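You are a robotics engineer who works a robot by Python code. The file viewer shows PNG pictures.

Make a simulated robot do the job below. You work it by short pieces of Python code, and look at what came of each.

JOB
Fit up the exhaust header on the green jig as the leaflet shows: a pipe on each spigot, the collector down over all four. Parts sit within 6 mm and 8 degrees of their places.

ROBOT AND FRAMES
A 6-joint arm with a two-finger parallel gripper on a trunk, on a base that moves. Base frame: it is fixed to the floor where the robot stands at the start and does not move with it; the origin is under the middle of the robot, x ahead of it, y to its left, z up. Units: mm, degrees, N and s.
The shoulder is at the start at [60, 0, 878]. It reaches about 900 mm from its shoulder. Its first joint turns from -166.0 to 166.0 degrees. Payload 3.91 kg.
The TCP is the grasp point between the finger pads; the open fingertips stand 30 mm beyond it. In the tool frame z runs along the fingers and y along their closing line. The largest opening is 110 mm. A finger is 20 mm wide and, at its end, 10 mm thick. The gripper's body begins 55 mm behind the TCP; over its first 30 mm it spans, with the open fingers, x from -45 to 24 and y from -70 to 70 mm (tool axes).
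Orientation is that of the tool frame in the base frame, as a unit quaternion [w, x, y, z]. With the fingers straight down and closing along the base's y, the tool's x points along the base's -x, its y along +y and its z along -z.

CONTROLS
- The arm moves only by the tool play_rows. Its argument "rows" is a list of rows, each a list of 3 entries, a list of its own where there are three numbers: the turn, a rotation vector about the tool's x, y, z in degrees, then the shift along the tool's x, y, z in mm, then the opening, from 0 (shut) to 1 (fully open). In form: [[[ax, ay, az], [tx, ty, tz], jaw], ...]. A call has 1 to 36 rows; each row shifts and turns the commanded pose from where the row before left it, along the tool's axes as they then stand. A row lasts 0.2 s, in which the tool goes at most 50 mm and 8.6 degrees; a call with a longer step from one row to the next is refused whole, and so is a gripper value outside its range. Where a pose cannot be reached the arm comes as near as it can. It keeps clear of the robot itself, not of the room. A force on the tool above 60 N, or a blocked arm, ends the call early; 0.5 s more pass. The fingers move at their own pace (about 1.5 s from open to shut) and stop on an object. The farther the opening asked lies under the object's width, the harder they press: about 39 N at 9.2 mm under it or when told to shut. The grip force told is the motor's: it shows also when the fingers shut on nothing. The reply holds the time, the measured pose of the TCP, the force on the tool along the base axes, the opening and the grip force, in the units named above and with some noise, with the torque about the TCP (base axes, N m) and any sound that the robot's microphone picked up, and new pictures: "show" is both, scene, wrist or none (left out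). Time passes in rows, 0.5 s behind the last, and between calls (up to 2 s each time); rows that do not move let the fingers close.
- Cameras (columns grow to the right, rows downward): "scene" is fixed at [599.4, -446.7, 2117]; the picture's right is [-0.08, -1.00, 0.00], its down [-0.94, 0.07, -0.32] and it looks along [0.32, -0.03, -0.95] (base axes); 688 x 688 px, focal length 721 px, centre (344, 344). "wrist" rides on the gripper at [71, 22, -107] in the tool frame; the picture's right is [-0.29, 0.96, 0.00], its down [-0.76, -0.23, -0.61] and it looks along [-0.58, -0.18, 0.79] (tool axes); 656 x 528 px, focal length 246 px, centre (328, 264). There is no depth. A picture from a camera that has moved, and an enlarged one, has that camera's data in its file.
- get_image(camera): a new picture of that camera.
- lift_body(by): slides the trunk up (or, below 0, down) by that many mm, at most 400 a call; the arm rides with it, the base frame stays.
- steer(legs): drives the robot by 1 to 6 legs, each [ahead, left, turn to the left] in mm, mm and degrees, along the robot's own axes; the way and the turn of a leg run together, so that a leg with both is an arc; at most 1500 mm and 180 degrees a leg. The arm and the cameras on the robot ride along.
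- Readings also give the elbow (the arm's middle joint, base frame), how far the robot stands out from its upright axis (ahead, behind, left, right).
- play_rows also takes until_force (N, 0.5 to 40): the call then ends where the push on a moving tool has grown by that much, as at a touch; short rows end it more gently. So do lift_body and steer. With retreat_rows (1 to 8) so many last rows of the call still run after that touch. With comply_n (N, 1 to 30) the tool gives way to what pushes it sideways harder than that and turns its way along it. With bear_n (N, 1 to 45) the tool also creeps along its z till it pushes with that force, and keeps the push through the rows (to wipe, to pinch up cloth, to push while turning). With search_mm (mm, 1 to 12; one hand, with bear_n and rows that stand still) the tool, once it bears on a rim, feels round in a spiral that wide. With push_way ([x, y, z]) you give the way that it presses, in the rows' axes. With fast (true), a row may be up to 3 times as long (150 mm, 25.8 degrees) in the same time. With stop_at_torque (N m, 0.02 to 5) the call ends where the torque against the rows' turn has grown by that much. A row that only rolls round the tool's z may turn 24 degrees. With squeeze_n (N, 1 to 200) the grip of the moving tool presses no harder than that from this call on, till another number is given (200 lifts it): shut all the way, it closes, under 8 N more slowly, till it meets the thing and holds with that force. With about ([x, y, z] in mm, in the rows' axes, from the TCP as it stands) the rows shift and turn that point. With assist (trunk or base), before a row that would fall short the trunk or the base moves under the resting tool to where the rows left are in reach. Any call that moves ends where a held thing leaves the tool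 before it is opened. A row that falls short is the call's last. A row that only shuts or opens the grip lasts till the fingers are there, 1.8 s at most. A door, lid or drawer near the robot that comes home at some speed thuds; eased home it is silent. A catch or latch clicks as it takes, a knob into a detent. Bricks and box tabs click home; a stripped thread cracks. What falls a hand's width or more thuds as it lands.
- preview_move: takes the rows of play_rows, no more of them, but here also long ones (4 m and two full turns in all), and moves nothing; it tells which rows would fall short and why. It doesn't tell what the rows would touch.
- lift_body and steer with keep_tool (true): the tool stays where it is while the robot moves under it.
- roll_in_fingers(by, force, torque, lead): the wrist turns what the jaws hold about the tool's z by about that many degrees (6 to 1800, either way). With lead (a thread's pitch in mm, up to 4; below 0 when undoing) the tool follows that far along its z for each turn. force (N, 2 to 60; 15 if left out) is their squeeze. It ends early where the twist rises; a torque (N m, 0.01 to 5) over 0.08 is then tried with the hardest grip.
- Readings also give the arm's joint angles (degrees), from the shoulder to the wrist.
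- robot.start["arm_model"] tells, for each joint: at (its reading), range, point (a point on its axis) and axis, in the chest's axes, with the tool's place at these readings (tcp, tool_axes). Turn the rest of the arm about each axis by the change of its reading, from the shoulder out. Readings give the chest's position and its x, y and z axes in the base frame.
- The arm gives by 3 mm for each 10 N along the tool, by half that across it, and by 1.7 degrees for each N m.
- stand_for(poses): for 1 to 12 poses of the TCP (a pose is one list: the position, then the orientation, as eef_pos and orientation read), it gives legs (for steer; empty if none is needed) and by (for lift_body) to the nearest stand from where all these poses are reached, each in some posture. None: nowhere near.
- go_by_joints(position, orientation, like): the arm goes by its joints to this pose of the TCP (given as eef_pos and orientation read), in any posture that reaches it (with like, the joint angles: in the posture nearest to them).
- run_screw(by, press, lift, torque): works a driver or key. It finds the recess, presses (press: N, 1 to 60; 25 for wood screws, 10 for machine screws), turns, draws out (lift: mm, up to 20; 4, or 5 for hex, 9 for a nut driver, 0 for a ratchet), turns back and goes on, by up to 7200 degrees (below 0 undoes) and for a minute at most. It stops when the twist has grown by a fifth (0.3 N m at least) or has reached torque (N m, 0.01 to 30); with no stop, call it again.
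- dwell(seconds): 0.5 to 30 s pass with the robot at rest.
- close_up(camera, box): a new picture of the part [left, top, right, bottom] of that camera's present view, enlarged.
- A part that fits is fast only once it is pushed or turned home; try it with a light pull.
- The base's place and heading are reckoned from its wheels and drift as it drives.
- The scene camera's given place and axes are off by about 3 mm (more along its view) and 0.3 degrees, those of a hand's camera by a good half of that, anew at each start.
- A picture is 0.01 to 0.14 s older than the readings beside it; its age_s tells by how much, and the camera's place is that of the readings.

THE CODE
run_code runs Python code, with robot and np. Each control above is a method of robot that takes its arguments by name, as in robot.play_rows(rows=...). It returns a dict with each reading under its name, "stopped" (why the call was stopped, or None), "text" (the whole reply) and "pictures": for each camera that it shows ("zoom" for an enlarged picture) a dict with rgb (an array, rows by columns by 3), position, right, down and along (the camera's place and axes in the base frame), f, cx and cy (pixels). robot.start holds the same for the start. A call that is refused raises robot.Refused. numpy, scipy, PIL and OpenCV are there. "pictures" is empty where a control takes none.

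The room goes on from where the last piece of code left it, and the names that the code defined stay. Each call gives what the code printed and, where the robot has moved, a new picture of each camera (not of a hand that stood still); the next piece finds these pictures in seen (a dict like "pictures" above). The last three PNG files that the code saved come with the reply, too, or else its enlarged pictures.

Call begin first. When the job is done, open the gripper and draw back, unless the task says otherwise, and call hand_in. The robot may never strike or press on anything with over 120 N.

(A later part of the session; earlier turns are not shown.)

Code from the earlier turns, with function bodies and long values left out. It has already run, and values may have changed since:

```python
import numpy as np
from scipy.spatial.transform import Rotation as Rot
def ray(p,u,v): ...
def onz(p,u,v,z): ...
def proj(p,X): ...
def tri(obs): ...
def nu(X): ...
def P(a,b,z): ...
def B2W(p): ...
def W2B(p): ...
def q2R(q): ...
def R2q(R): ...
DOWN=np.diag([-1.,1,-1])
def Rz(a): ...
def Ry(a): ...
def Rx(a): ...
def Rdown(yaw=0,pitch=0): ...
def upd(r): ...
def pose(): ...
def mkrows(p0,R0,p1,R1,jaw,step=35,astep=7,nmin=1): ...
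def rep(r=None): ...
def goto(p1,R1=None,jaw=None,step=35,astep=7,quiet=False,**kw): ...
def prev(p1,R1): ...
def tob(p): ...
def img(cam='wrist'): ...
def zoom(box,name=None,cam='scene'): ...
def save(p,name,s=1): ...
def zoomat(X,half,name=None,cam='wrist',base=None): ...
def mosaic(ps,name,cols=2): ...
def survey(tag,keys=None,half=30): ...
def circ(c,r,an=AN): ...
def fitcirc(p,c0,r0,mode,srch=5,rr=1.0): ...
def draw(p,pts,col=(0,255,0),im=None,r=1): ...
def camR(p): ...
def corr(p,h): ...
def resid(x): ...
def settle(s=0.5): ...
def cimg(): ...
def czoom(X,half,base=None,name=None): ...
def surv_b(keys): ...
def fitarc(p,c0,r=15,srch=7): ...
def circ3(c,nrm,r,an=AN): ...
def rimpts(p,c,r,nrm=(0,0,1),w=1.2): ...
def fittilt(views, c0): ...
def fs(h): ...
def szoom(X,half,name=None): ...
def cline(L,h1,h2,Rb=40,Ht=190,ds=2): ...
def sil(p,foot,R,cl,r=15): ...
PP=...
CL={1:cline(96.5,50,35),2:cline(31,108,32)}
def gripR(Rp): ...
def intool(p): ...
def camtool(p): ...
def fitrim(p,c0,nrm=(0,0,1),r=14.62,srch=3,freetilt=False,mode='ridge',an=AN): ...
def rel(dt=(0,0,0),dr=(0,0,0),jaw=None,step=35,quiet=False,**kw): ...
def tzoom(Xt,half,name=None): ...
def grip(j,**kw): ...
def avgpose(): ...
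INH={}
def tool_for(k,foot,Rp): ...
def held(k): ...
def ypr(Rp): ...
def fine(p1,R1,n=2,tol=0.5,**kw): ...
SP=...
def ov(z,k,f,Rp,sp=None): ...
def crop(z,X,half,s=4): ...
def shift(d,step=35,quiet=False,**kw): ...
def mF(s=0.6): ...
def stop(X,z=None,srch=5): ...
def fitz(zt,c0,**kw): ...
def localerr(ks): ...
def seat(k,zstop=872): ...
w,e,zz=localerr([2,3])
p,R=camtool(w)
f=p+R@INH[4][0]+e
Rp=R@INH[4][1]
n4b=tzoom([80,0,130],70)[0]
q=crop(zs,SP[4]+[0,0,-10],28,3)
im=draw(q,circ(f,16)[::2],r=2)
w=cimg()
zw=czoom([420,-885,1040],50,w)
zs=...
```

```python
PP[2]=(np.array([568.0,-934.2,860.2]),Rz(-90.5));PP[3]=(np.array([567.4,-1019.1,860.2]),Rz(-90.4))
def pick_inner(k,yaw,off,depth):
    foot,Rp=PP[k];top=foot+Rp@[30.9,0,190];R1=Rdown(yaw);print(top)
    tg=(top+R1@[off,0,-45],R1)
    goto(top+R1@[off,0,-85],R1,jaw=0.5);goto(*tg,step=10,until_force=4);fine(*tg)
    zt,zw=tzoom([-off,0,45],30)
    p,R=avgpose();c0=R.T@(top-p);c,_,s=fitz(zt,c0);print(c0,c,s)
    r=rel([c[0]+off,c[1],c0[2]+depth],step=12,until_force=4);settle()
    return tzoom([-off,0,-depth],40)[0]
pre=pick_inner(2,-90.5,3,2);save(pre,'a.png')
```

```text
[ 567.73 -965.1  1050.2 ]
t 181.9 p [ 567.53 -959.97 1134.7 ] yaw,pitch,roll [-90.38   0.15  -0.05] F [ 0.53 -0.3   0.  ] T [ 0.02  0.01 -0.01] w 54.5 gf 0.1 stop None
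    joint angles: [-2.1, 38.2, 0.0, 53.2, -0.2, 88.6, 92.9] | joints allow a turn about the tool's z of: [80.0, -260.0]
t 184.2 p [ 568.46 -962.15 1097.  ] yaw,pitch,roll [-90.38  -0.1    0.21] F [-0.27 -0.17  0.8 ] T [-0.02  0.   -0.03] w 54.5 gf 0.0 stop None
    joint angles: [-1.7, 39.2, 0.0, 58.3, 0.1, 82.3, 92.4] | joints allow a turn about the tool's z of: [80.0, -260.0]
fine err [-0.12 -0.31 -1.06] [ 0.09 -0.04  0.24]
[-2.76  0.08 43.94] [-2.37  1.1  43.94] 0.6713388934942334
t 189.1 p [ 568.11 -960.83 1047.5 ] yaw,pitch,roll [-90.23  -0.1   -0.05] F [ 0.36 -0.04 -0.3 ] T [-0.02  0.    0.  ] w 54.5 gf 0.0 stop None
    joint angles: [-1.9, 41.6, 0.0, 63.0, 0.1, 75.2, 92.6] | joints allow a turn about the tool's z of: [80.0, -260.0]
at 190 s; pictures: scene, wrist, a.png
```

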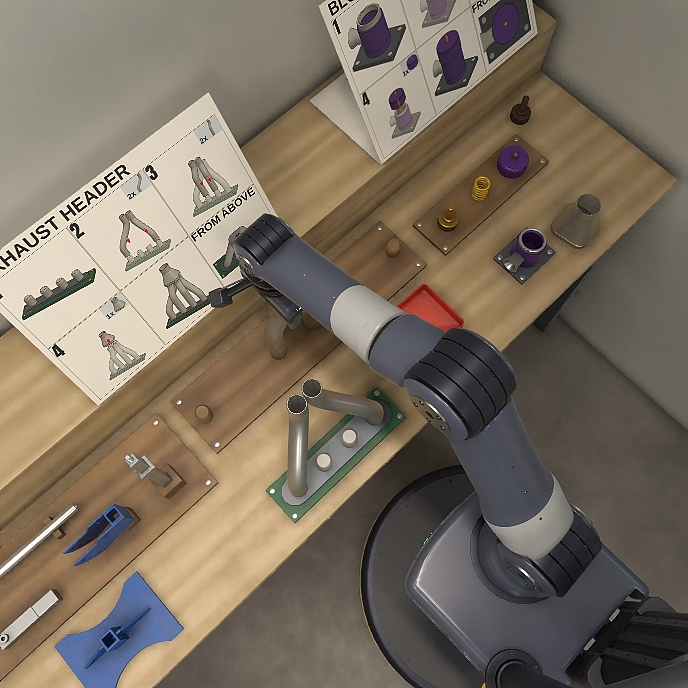

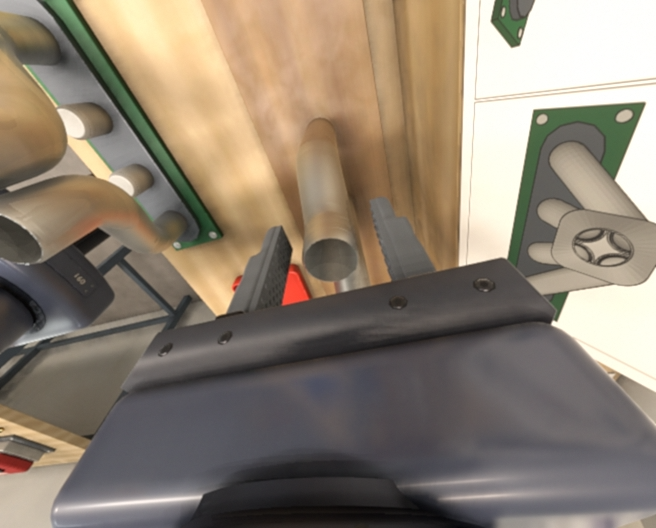

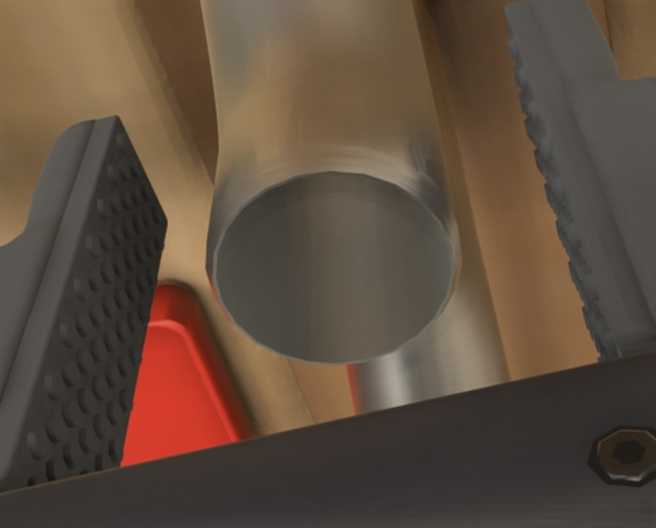

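```python
def take(k):
    grip(0.33);grip(0.0,squeeze_n=200)
    settle();pg,Rg=avgpose()
    INH[k]=(Rg.T@(PP[k][0]-pg),Rg.T@PP[k][1]);print(INH[k][0],np.degrees(Rot.from_matrix(INH[k][1]@DOWN).as_rotvec()))
    a=tzoom(INH[k][0],35)[0]
    r=rel([0,0,-15],step=3,until_force=8)
    if not r['stopped']: rel([0,0,-55],step=5,until_force=8)
    print(mF())
    b=tzoom(INH[k][0],35)[0];c=tzoom([0,0,60],70)[0]
    return [dict(rgb=draw(z,sil(z,*INH[k],CL[k],16)[::2])) for z in (a,b,c)],b
ims,n2=take(2);mosaic(ims+[n2],'a.png')
```

```text
t 190.8 p [ 568.82 -960.12 1048.6 ] yaw,pitch,roll [-90.23  -0.36  -0.3 ] F [0.48 0.9  1.3 ] T [0.01 0.   0.01] w 36.6 gf 0.0 stop None
    mean force: [0.15, 0.08, -0.03] | joint angles: [-1.7, 41.9, 0.0, 62.5, 0.4, 75.9, 92.3] | joints allow a turn about the tool's z of: [80.0, -260.0]
t 192.0 p [ 568.1  -962.11 1048.1 ] yaw,pitch,roll [-90.23   0.05   0.15] F [ 0.34  0.11 -0.7 ] T [0.02 0.04 0.  ] w 31.5 gf 39.3 stop None
    mean force: [-0.01, -0.06, -0.07] | joint angles: [-1.9, 41.7, 0.0, 62.8, 0.1, 75.4, 92.5] | joints allow a turn about the tool's z of: [80.0, -260.0]
[ 26.42  -0.99 187.23] [ 0.1  -0.07  0.2 ]
t 194.0 p [ 569.02 -960.67 1062.3 ] yaw,pitch,roll [-90.23   0.     0.26] F [-0.53 -1.12 -2.4 ] T [-0.2   0.12  0.01] w 31.5 gf 39.0 stop None
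    joint angles: [-1.9, 40.9, 0.0, 61.5, 0.2, 77.5, 92.5] | joints allow a turn about the tool's z of: [80.0, -260.0]
t 196.6 p [ 568.43 -962.65 1116.5 ] yaw,pitch,roll [-90.38  -0.31   0.11] F [-0.84 -0.08 -2.  ] T [-0.04  0.    0.01] w 31.5 gf 39.3 stop None
    joint angles: [-1.7, 38.6, 0.0, 55.6, 0.3, 85.5, 92.4] | joints allow a turn about the tool's z of: [80.0, -260.0]
[ 0.16 -0.01 -2.31]
at 197 s; pictures: scene, wrist, a.png
```

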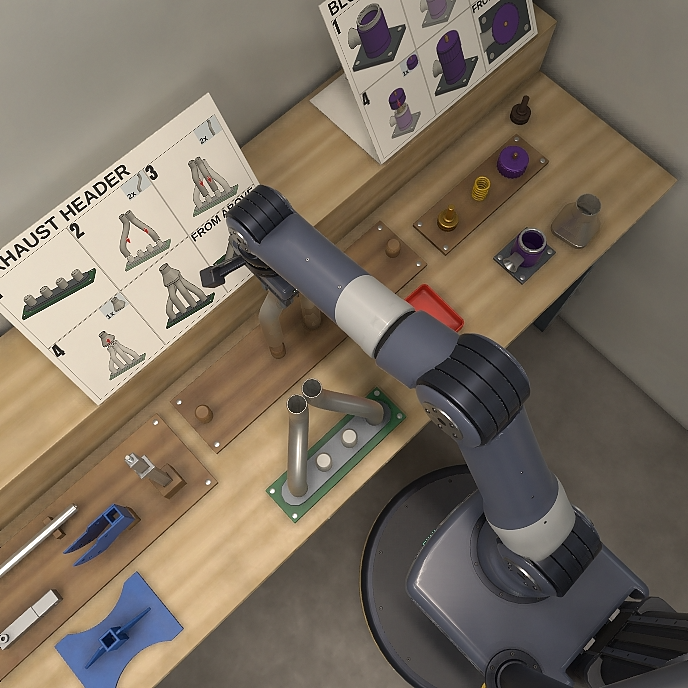

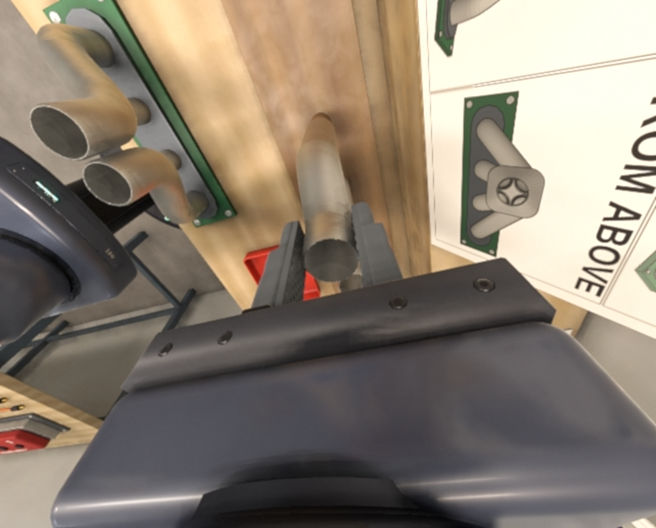

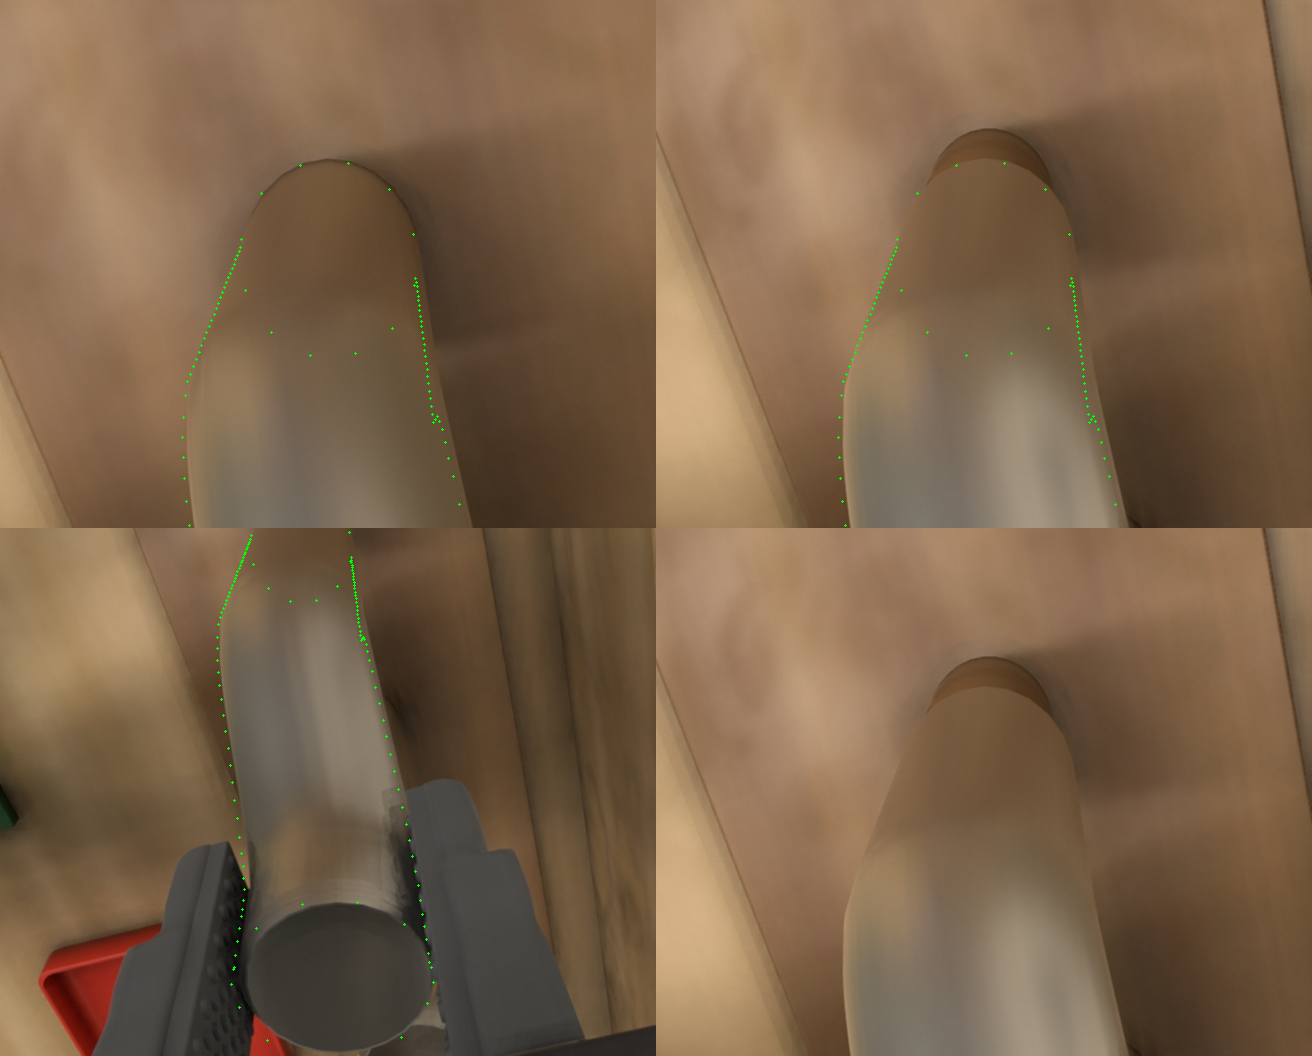

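```python
INH[2]=(INH[2][0]+[0,0.8,0],INH[2][1])
goto(*tool_for(2,[535,-900,1000],Rz(-75)),step=15,astep=4)
goto(*tool_for(2,[505,-870,1095],Rz(-45)),step=20,astep=4)
goto(*tool_for(2,[350,-856,1095],Rz(-24)),step=20,astep=4)
r=goto(*tool_for(2,[352,-856,960],Rz(-24)),step=8,until_force=4)
tg=tool_for(2,SP[2]+[0,0,10],Rz(-24));goto(*tg,step=6,until_force=4);fine(*tg)
def check(k,ks):
    w,e,zz=localerr(ks)
    p,R=camtool(w);f=p+R@INH[k][0]+e;Rp=R@INH[k][1];print('foot',f,f-SP[k],ypr(Rp))
    zs=szoom(SP[k],50);zw=czoom(SP[k],35)
    q=crop(zs,SP[k]+[0,0,-10],28,3)
    im=draw(q,circ(f,16)[::2],r=2);draw(q,circ(SP[k]+[0,0,-35],14.1)[::2],(255,0,0),im,2)
    mosaic([dict(rgb=im),ov(zw,k,f-e,Rp,SP[k]-e)],'a.png');return f
f=check(2,[3])
```

```text
t 198.8 p [ 541.56 -925.53 1188.  ] yaw,pitch,roll [-74.94  -0.18   0.18] F [ 0.27  0.17 -1.8 ] T [-0.03  0.03 -0.01] w 31.5 gf 38.3 stop None
    joint angles: [-6.0, 33.3, 0.0, 51.7, 0.2, 94.8, 81.2] | joints allow a turn about the tool's z of: [90.0, -250.0]
t 200.8 p [ 524.37 -888.59 1282.3 ] yaw,pitch,roll [-44.8   -0.12   0.11] F [ 0.03 -0.28 -2.7 ] T [-0.03 -0.02 -0.01] w 31.5 gf 38.5 stop None
    joint angles: [-10.3, 33.9, 0.0, 35.0, 0.3, 111.0, 55.5] | joints allow a turn about the tool's z of: [110.0, -220.0]
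t 202.9 p [ 374.22 -865.85 1282.6 ] yaw,pitch,roll [-23.67   0.02   0.11] F [-0.37  0.18 -2.4 ] T [-0.02 -0.04  0.  ] w 31.5 gf 39.2 stop None
    joint angles: [-18.2, 9.0, 0.0, 67.4, 0.0, 103.4, 42.4] | joints allow a turn about the tool's z of: [130.0, -210.0]
t 208.8 p [ 374.51 -868.02 1146.8 ] yaw,pitch,roll [-23.79   0.02   0.11] F [ 0.22 -0.05 -0.9 ] T [-0.   -0.02 -0.02] w 31.5 gf 39.2 stop None
    joint angles: [-18.0, 10.2, 0.0, 89.3, 0.0, 80.3, 42.2] | joints allow a turn about the tool's z of: [130.0, -210.0]
t 211.0 p [ 382.75 -864.43 1102.2 ] yaw,pitch,roll [-23.9   -0.13  -0.1 ] F [ 0.78  0.01 -1.5 ] T [ 0.   -0.03  0.03] w 31.5 gf 39.5 stop None
    joint angles: [-18.2, 14.2, 0.0, 92.9, 0.0, 73.2, 42.3] | joints allow a turn about the tool's z of: [130.0, -210.0]
fine err [-0.28 -0.14 -0.88] [ 0.07 -0.07 -0.05]
spigot 3 [-0.49  1.15  0.  ] 11.47 0.82
foot [ 358.9  -854.13  913.65] [ 0.4  -0.53  9.65] [-24.12   0.01   0.17]
at 214 s; pictures: scene, wrist, a.png
```

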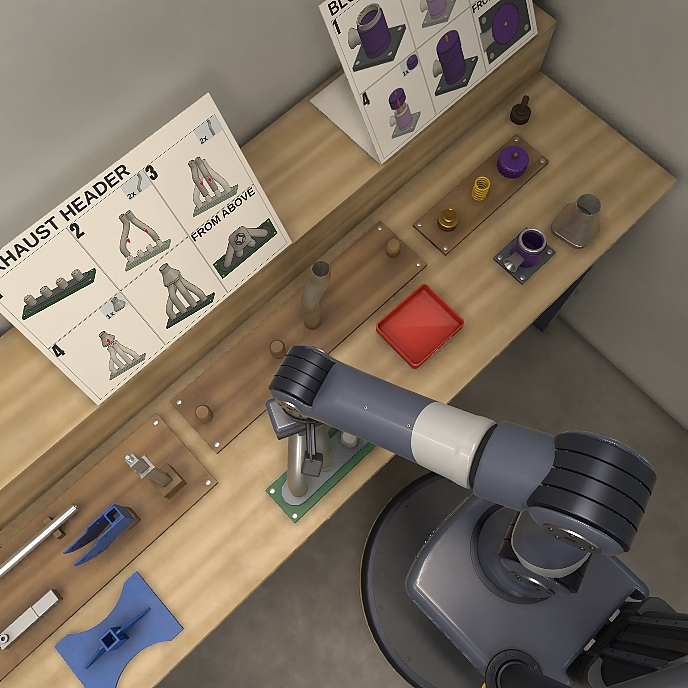

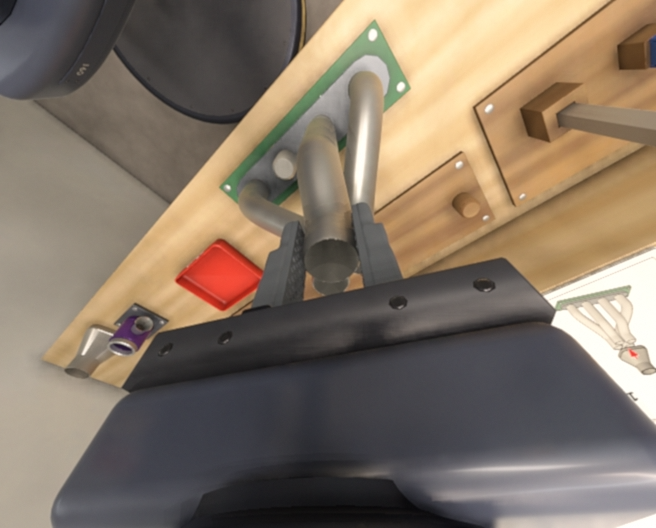

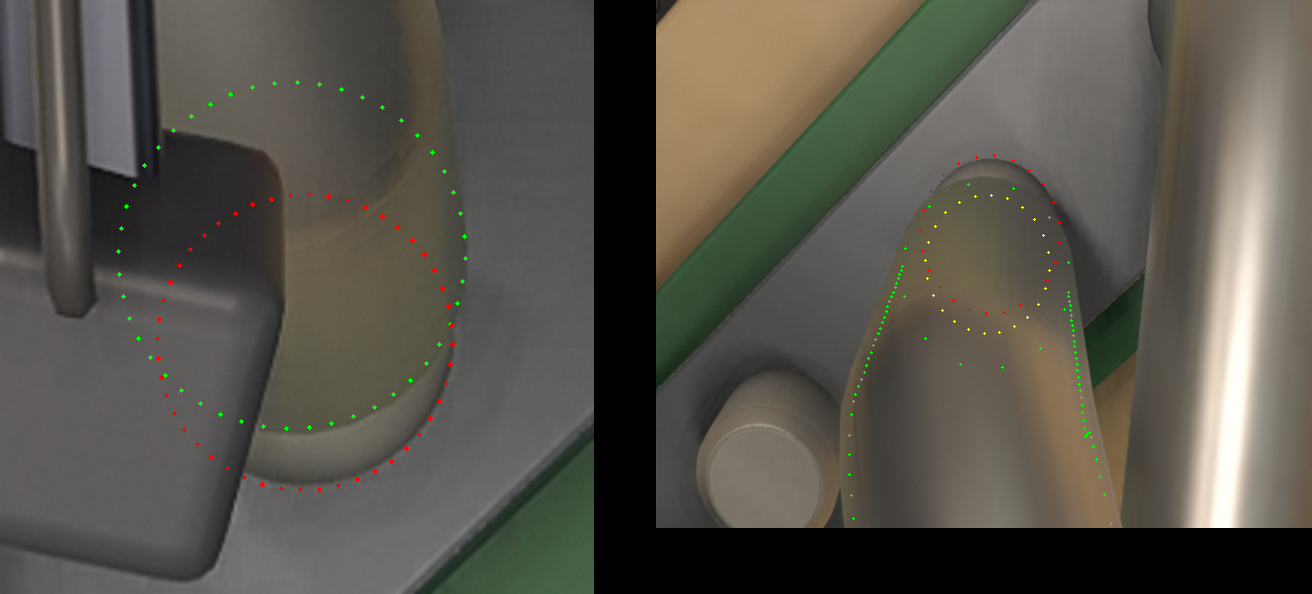

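```python
shift([-0.2,0.3,0],quiet=True)
seat(2)
w=cimg();zw=czoom(SP[2]+[0,0,-25],50,w,'a.png')
```

```text
None [ 0.29  0.61 -2.53] [ 357.83 -852.15  890.32]
None [ 1.04  1.19 -1.93] [ 359.01 -852.25  870.87]
[ 1.13  1.48 -2.36] [ 0.19 -0.23 -0.08] [ 359.03 -852.24  870.89] False
[ 0.96  1.44 -2.  ] [ 0.25 -0.18 -0.09] [ 359.72 -852.    870.42] False
[ 1.    1.16 -2.06] [ 0.22 -0.17 -0.07] [ 359.76 -852.04  870.42] False
[0.92 2.14 1.26] [ 0.3  -0.09 -0.07] [ 359.28 -852.13  870.3 ] False
at 227 s; pictures: scene, wrist, a.png
```

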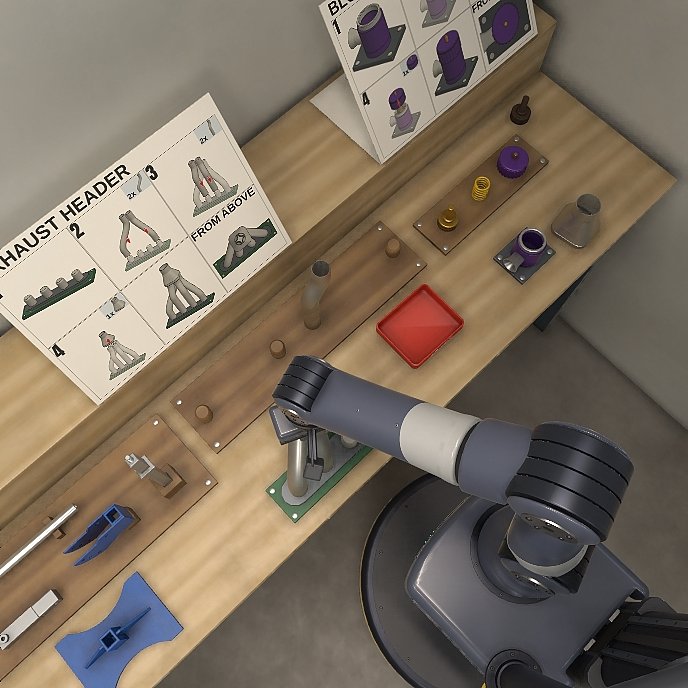

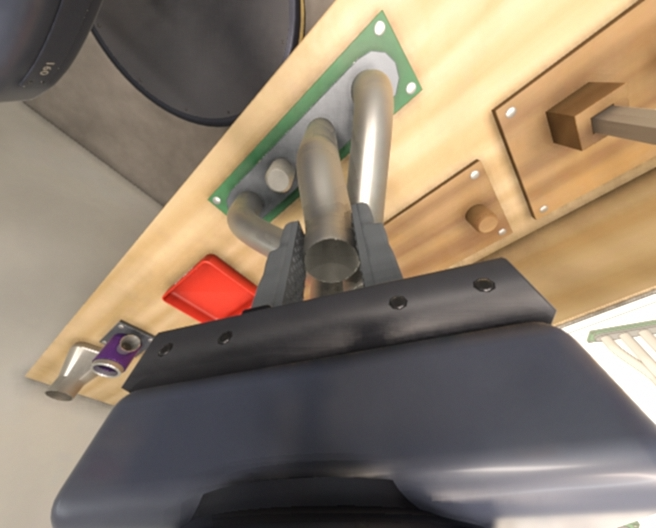

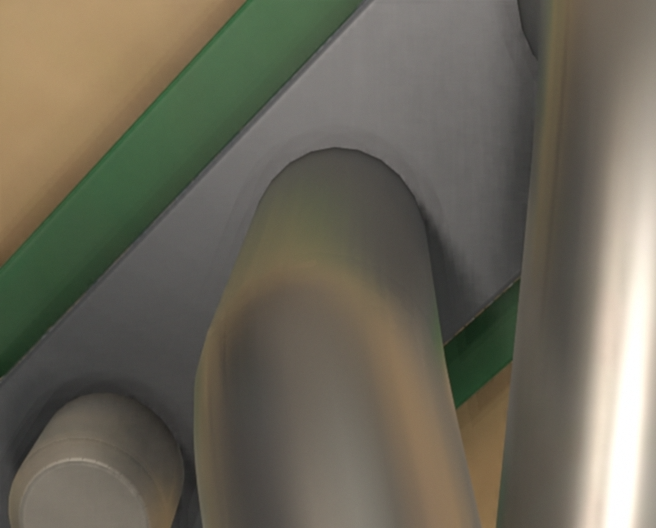

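```python
shift([0,0,0.7],quiet=True)
grip(0.33);grip(0.38)
shift([0,0,75],step=8,until_force=5)
goto([500,-1000,1150],Rdown(-50),jaw=0.5)
pre=pick_inner(3,-64.4,4,-5)
TOP={}
for k,X in ((1,[426.3,-868.2,1058]),(4,[429,-901.6,1058]),(2,[387,-866,1060])):
    c,rad,s,zs=stop(X);TOP[k]=c;print('top',k,c,rad,s,'L',np.linalg.norm((c-SP[k])[:2]))
mosaic([zs,pre],'a.png')
```

```text
t 228.4 p [ 384.68 -863.81 1058.4 ] yaw,pitch,roll [-23.9   -0.2    0.26] F [ 0.69  0.21 -0.4 ] T [ 0.02  0.01 -0.01] w 36.6 gf 0.1 stop None
    mean force: [-0.02, 0.14, -0.03] | joint angles: [-17.9, 17.3, 0.0, 97.6, 0.3, 65.1, 42.0] | joints allow a turn about the tool's z of: [130.0, -210.0]
t 229.6 p [ 384.4  -863.84 1058.  ] yaw,pitch,roll [-23.9   -0.2    0.26] F [-0.83 -0.22 -0.1 ] T [-0.01 -0.    0.01] w 41.6 gf 0.1 stop None
    mean force: [-0.15, 0.03, 0.02] | joint angles: [-17.9, 17.3, 0.0, 97.6, 0.3, 65.1, 42.1] | joints allow a turn about the tool's z of: [130.0, -210.0]
t 233.1 p [ 383.49 -865.42 1130.2 ] yaw,pitch,roll [-23.9   -0.2    0.26] F [1.05 0.18 0.8 ] T [0.05 0.03 0.  ] w 41.6 gf 0.0 stop None
    joint angles: [-18.0, 12.4, 0.0, 89.8, 0.3, 77.8, 42.2] | joints allow a turn about the tool's z of: [130.0, -210.0]
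t 235.2 p [ 500.26 -996.53 1152.8 ] yaw,pitch,roll [-49.85  -0.11  -0.01] F [ 0.05  0.22 -1.  ] T [ 0.03  0.03 -0.03] w 54.5 gf 0.1 stop None
    joint angles: [2.1, 26.8, 0.0, 67.8, 0.0, 85.6, 48.1] | joints allow a turn about the tool's z of: [120.0, -220.0]
[  567.18 -1050.    1050.2 ]
t 236.3 p [  565.24 -1047.39  1135.5 ] yaw,pitch,roll [-64.26   0.05  -0.22] F [-0.32 -0.39 -0.2 ] T [ 0.01 -0.01  0.03] w 54.5 gf 0.2 stop None
    joint angles: [7.1, 38.5, 0.0, 52.8, -0.2, 88.8, 57.5] | joints allow a turn about the tool's z of: [110.0, -230.0]
t 238.2 p [  566.79 -1045.81  1093.5 ] yaw,pitch,roll [-64.26   0.21  -0.42] F [0.41 0.18 0.6 ] T [ 0.01 -0.02  0.01] w 54.5 gf 0.1 stop None
    joint angles: [7.1, 39.6, 0.0, 58.1, -0.3, 82.3, 57.5] | joints allow a turn about the tool's z of: [110.0, -230.0]
fine err [ 1.01  0.55 -0.05] [ 0.1  -0.11  0.15]
[-4.09 -1.28 44.94] [-4.17 -0.18 44.94] 0.7470929201546817
t 243.1 p [  567.31 -1045.33  1054.3 ] yaw,pitch,roll [-64.26  -0.02   0.11] F [ 0.08 -0.06 -0.2 ] T [ 0.02 -0.    0.  ] w 54.5 gf 0.1 stop None
    joint angles: [7.1, 41.6, 0.0, 61.7, 0.1, 76.6, 57.4] | joints allow a turn about the tool's z of: [110.0, -230.0]
top 1 [ 426.24 -868.17 1058.  ] 14.638508449789231 0.9999966319797275 L 100.53368769919292
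top 4 [ 429.01 -901.64 1058.  ] 14.61387254521481 0.999994740911741 L 100.95132254933706
top 2 [ 386.9  -865.79 1060.  ] 14.625577579783334 0.999999801634455 L 30.907352649784855
at 244 s; pictures: scene, wrist, a.png
```

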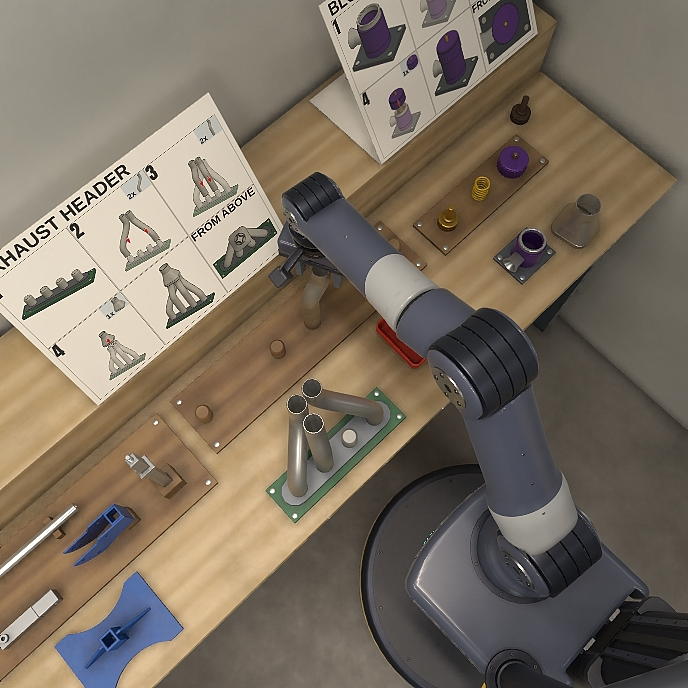

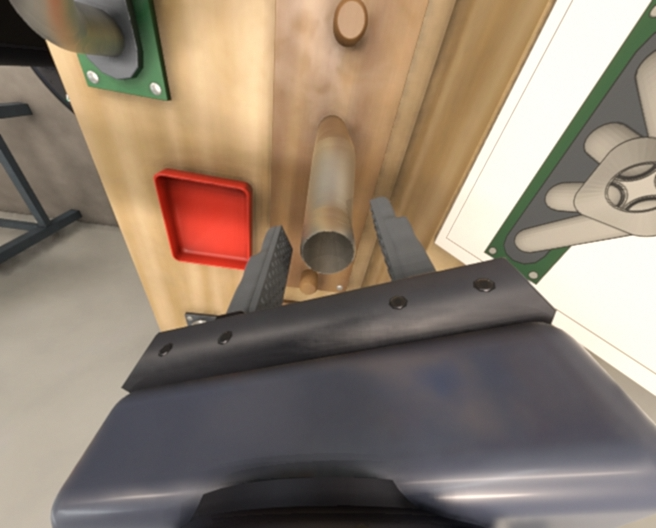

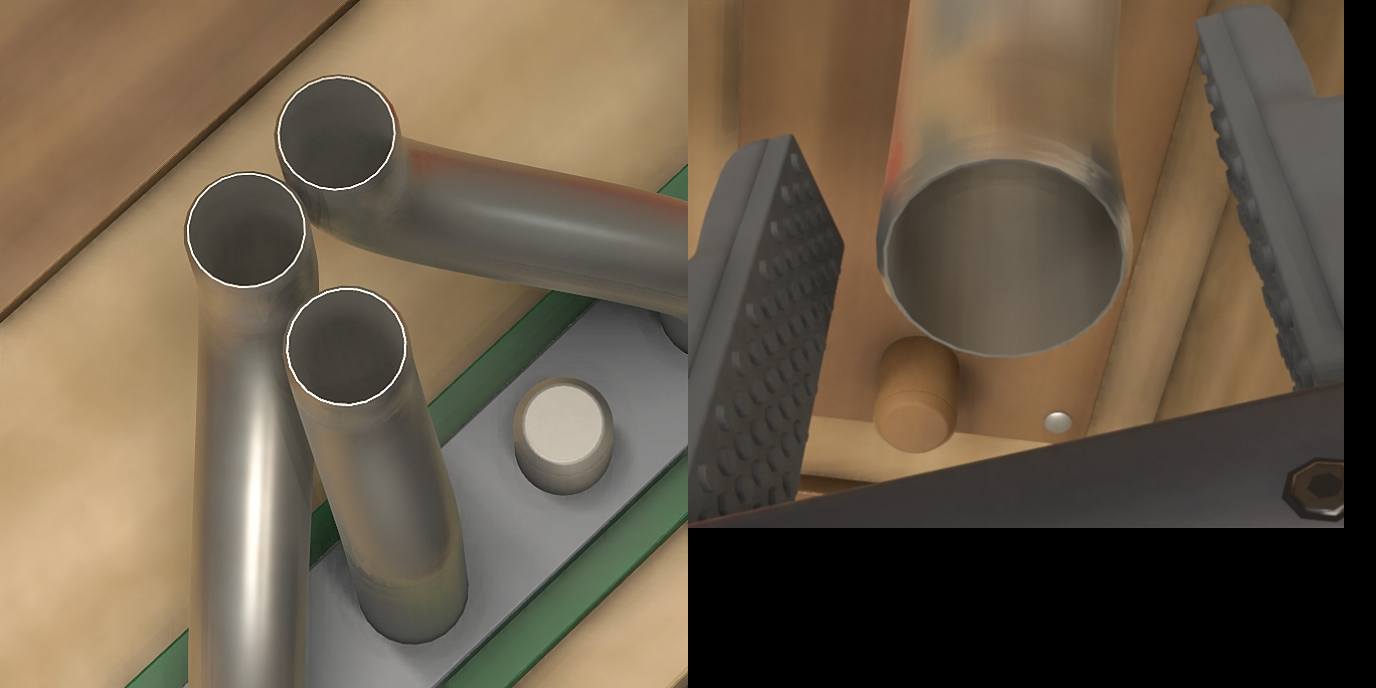

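```python
rel([0,-1.2,1.0],quiet=True);settle()
ims,n3=take(3);mosaic(ims+[n3],'a.png')
```

```text
t 245.9 p [  567.27 -1047.11  1054.5 ] yaw,pitch,roll [-64.26  -0.     0.  ] F [-0.53  0.3  -0.4 ] T [ 0.03 -0.03  0.03] w 36.7 gf 0.1 stop None
    mean force: [-0.09, 0.11, -0.06] | joint angles: [7.2, 41.5, 0.0, 62.0, 0.1, 76.4, 57.3] | joints allow a turn about the tool's z of: [110.0, -230.0]
t 247.1 p [  566.9  -1046.94  1054.7 ] yaw,pitch,roll [-64.26  -0.     0.  ] F [-0.61  0.37  0.1 ] T [-0.01  0.02  0.  ] w 31.2 gf 39.0 stop None
    mean force: [0.12, -0.19, -0.08] | joint angles: [7.2, 41.5, 0.0, 62.1, 0.0, 76.4, 57.3] | joints allow a turn about the tool's z of: [110.0, -230.0]
[ 24.39  12.68 194.44] [ 0.04 -0.04 26.18]
t 249.0 p [  565.32 -1045.39  1067.9 ] yaw,pitch,roll [-64.26  -0.     0.  ] F [-0.12  0.49 -2.7 ] T [-0.05 -0.03 -0.02] w 31.2 gf 39.2 stop None
    joint angles: [7.2, 40.7, 0.0, 60.9, 0.0, 78.4, 57.4] | joints allow a turn about the tool's z of: [110.0, -230.0]
t 251.7 p [  565.1  -1046.76  1121.2 ] yaw,pitch,roll [-64.26  -0.     0.  ] F [-0.84  0.56 -2.3 ] T [-0.04 -0.02  0.07] w 31.2 gf 39.0 stop None
    joint angles: [7.1, 38.6, 0.0, 54.5, 0.0, 86.8, 57.4] | joints allow a turn about the tool's z of: [110.0, -230.0]
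[ 0.03  0.02 -2.28]
at 252 s; pictures: scene, wrist, a.png
```

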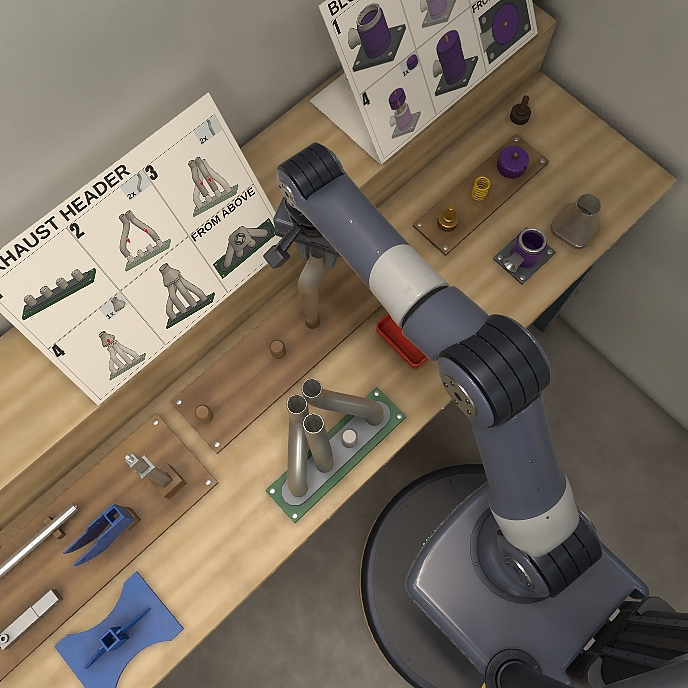

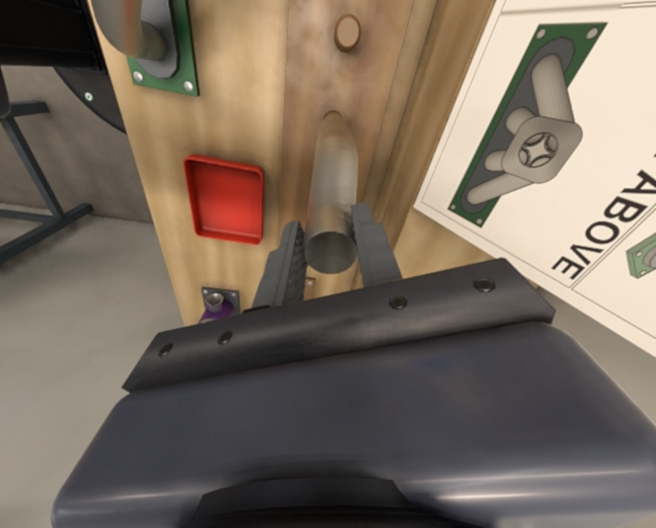

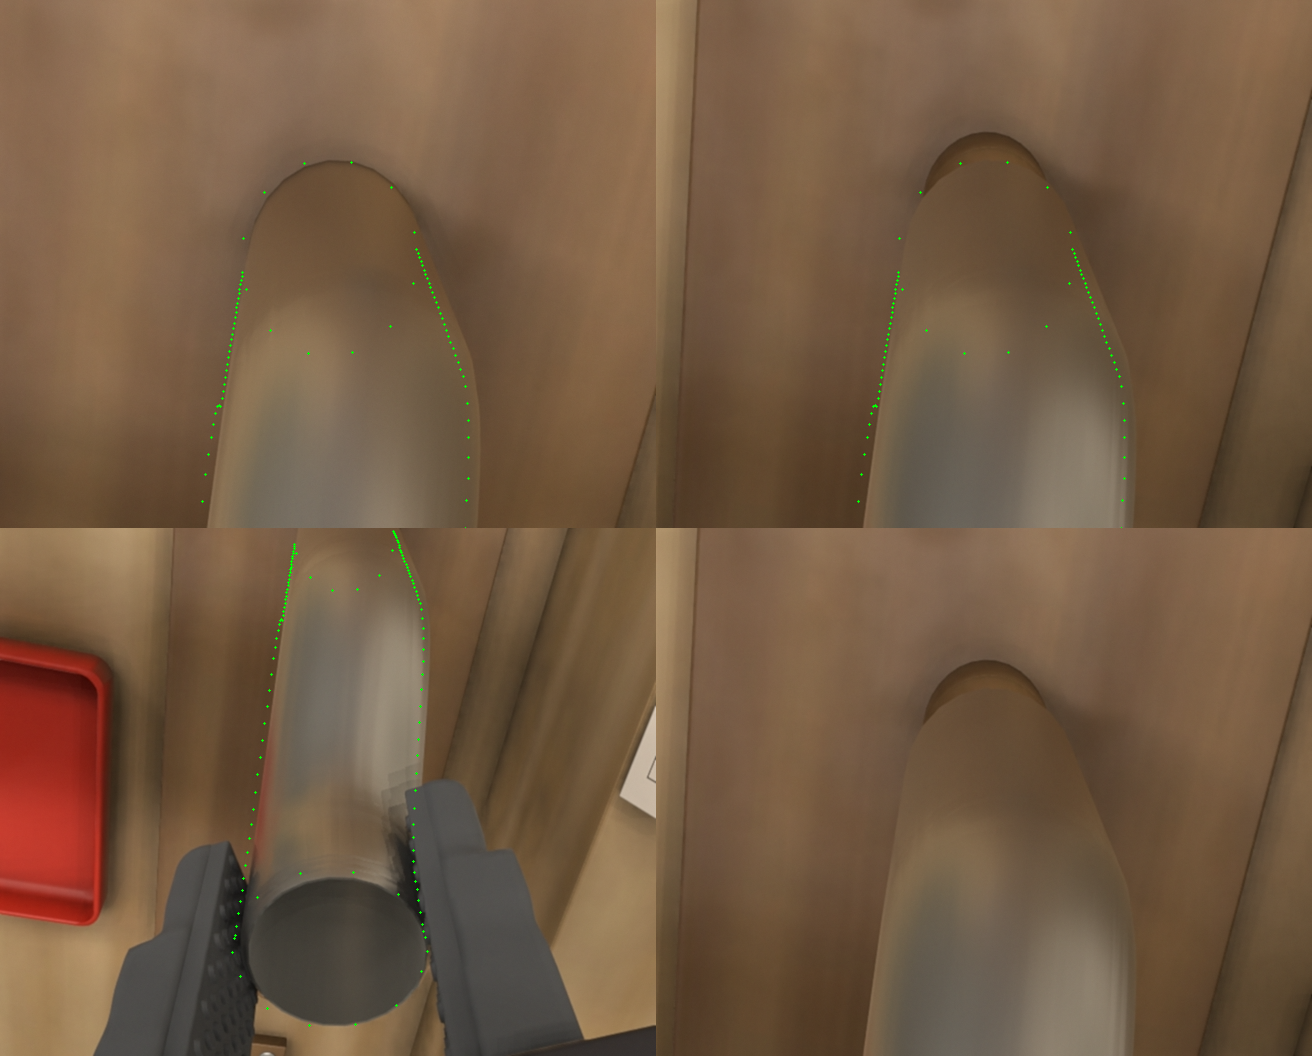

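```python
INH[3]=(INH[3][0]+[-0.3,1.0,0],INH[3][1])
goto(*tool_for(3,[530,-1010,1000],Rz(-60)),step=15,astep=5)
goto(*tool_for(3,[480,-980,1095],Rz(0)),step=20,astep=5)
goto(*tool_for(3,[348,-916,1095],Rz(23)),step=20,astep=4)
r=goto(*tool_for(3,[351,-915,960],Rz(23)),step=8,until_force=4)
tg=tool_for(3,SP[3]+[0,0,10],Rz(23));goto(*tg,step=6,until_force=4);fine(*tg)
f,Rp=held(3);print(f-SP[3],ypr(Rp))
def look(k):
    w=cimg();p,R=camtool(w);fw=p+R@INH[k][0];Rp=R@INH[k][1];f=held(k)[0];print('cam foot',fw-SP[k],'avg foot',f-SP[k])
    zs=szoom(SP[k],50);zw=czoom(SP[k],35,w)
    out=[]
    for z,ff,s in ((zs,f,3),(zw,fw,2)):
        q=crop(z,SP[k]+[0,0,-10],28,s)
        im=draw(q,circ(ff,16)[::2],r=2);draw(q,circ(SP[k]+[0,0,-34],14.0)[::2],(255,0,0),im,2);out.append(dict(rgb=im))
    mosaic(out,'a.png')
look(3)
```

```text
t 254.0 p [  541.96 -1035.57  1196.1 ] yaw,pitch,roll [-34.03   0.01   0.23] F [-0.34 -0.11 -1.8 ] T [-0.02  0.02  0.02] w 31.2 gf 39.5 stop None
    joint angles: [6.3, 33.3, 0.0, 50.4, 0.2, 96.2, 28.1] | joints allow a turn about the tool's z of: [140.0, -200.0]
t 257.1 p [ 506.74 -981.03 1290.5 ] yaw,pitch,roll [26.36  0.03  0.25] F [ 0.4  -0.46 -2.1 ] T [-0.01 -0.07 -0.03] w 31.2 gf 39.3 stop None
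    joint angles: [0.2, 29.0, 0.0, 40.7, 0.3, 110.4, -26.2] | joints allow a turn about the tool's z of: [190.0, -140.0]
t 259.3 p [ 373.2 -906.1 1289.5] yaw,pitch,roll [49.   -0.08 -0.08] F [-0.21  0.69 -2.7 ] T [ 0.04 -0.07  0.03] w 31.2 gf 39.4 stop None
    joint angles: [-12.2, 7.6, 0.0, 67.9, -0.1, 104.5, -36.4] | joints allow a turn about the tool's z of: [200.0, -130.0]
t 265.8 p [ 379.65 -907.37 1154.6 ] yaw,pitch,roll [49.4   0.25 -0.24] F [ 0.36 -0.04 -1.3 ] T [ 0.03 -0.03 -0.01] w 31.2 gf 38.9 stop None
    joint angles: [-11.9, 9.2, 0.0, 89.3, -0.1, 81.2, -37.2] | joints allow a turn about the tool's z of: [210.0, -130.0]
t 268.0 p [ 384.9  -903.79 1108.8 ] yaw,pitch,roll [49.4   0.08  0.24] F [-0.07  0.7  -2.5 ] T [ 0.   -0.04 -0.01] w 31.2 gf 39.1 stop None
    joint angles: [-12.1, 12.4, 0.0, 93.9, 0.2, 73.7, -37.1] | joints allow a turn about the tool's z of: [200.0, -130.0]
fine err [ 1.44  1.06 -0.38] [-0.12  0.39 -0.29]
[0.05 0.78 9.81] [22.71  0.41  0.04]
cam foot [-0.43  0.72  9.74] avg foot [0.05 0.78 9.81]
at 271 s; pictures: scene, wrist, a.png
```

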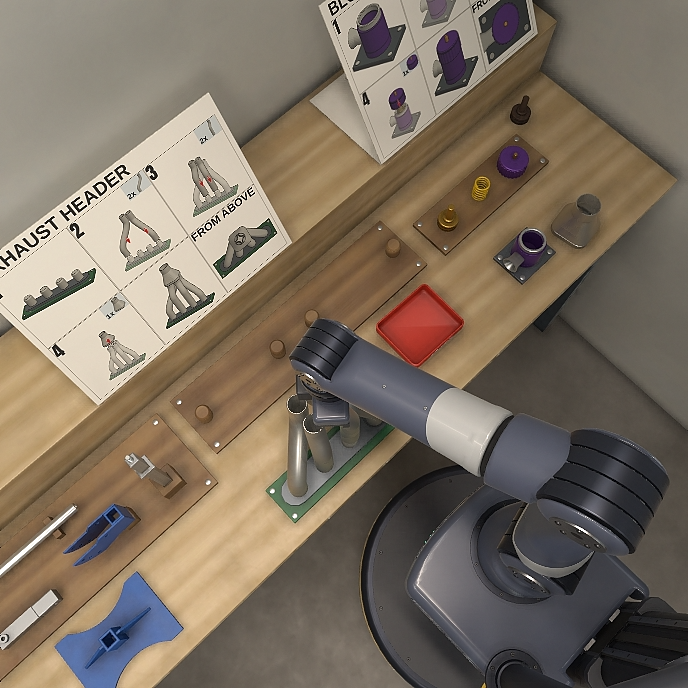

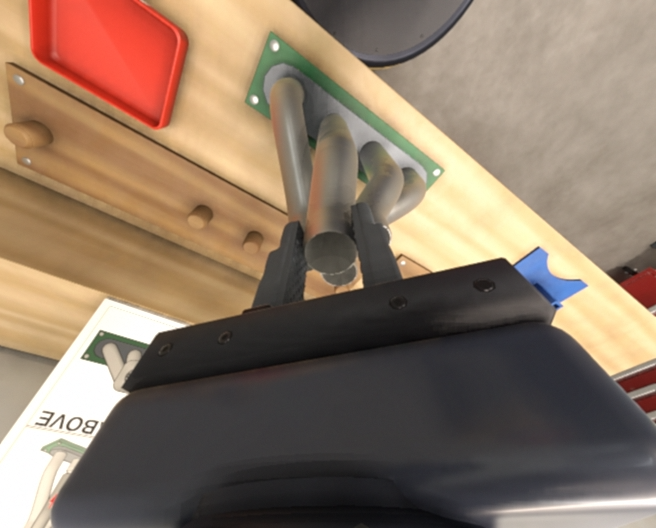

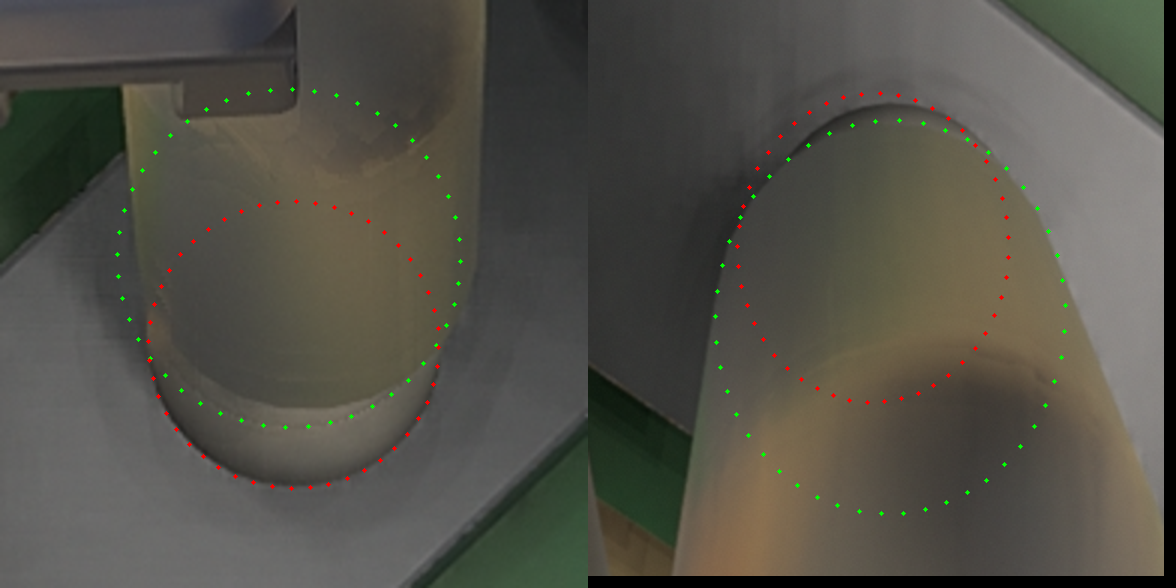

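```python
shift([-0.2,1.7,0],quiet=True);settle();look(3)
import shutil;shutil.copy('a.png','b.png')
seat(3)
w=cimg();zw=czoom(SP[3]+[0,0,-25],50,w,'a.png')
```

```text
cam foot [-0.08  1.45  9.4 ] avg foot [0.86 1.21 9.09]
None [ 0.17 -0.1  -2.38] [ 357.58 -911.85  890.92]
None [ 0.27  0.47 -2.64] [ 358.15 -912.88  871.27]
[ 0.69 -0.05 -2.34] [-0.02 -0.18  0.01] [ 357.24 -912.77  870.5 ] False
[-0.01 -0.28 -2.23] [-0.07 -0.05  0.01] [ 356.93 -913.18  869.12] False
[ 0.27 -0.46  0.96] [ 0.01 -0.07  0.01] [ 356.92 -913.25  869.06] False
[ 1.17 -0.1   3.76] [-0.04 -0.02  0.  ] [ 357.83 -912.85  868.73] False
at 283 s; pictures: scene, wrist, b.png, a.png
```

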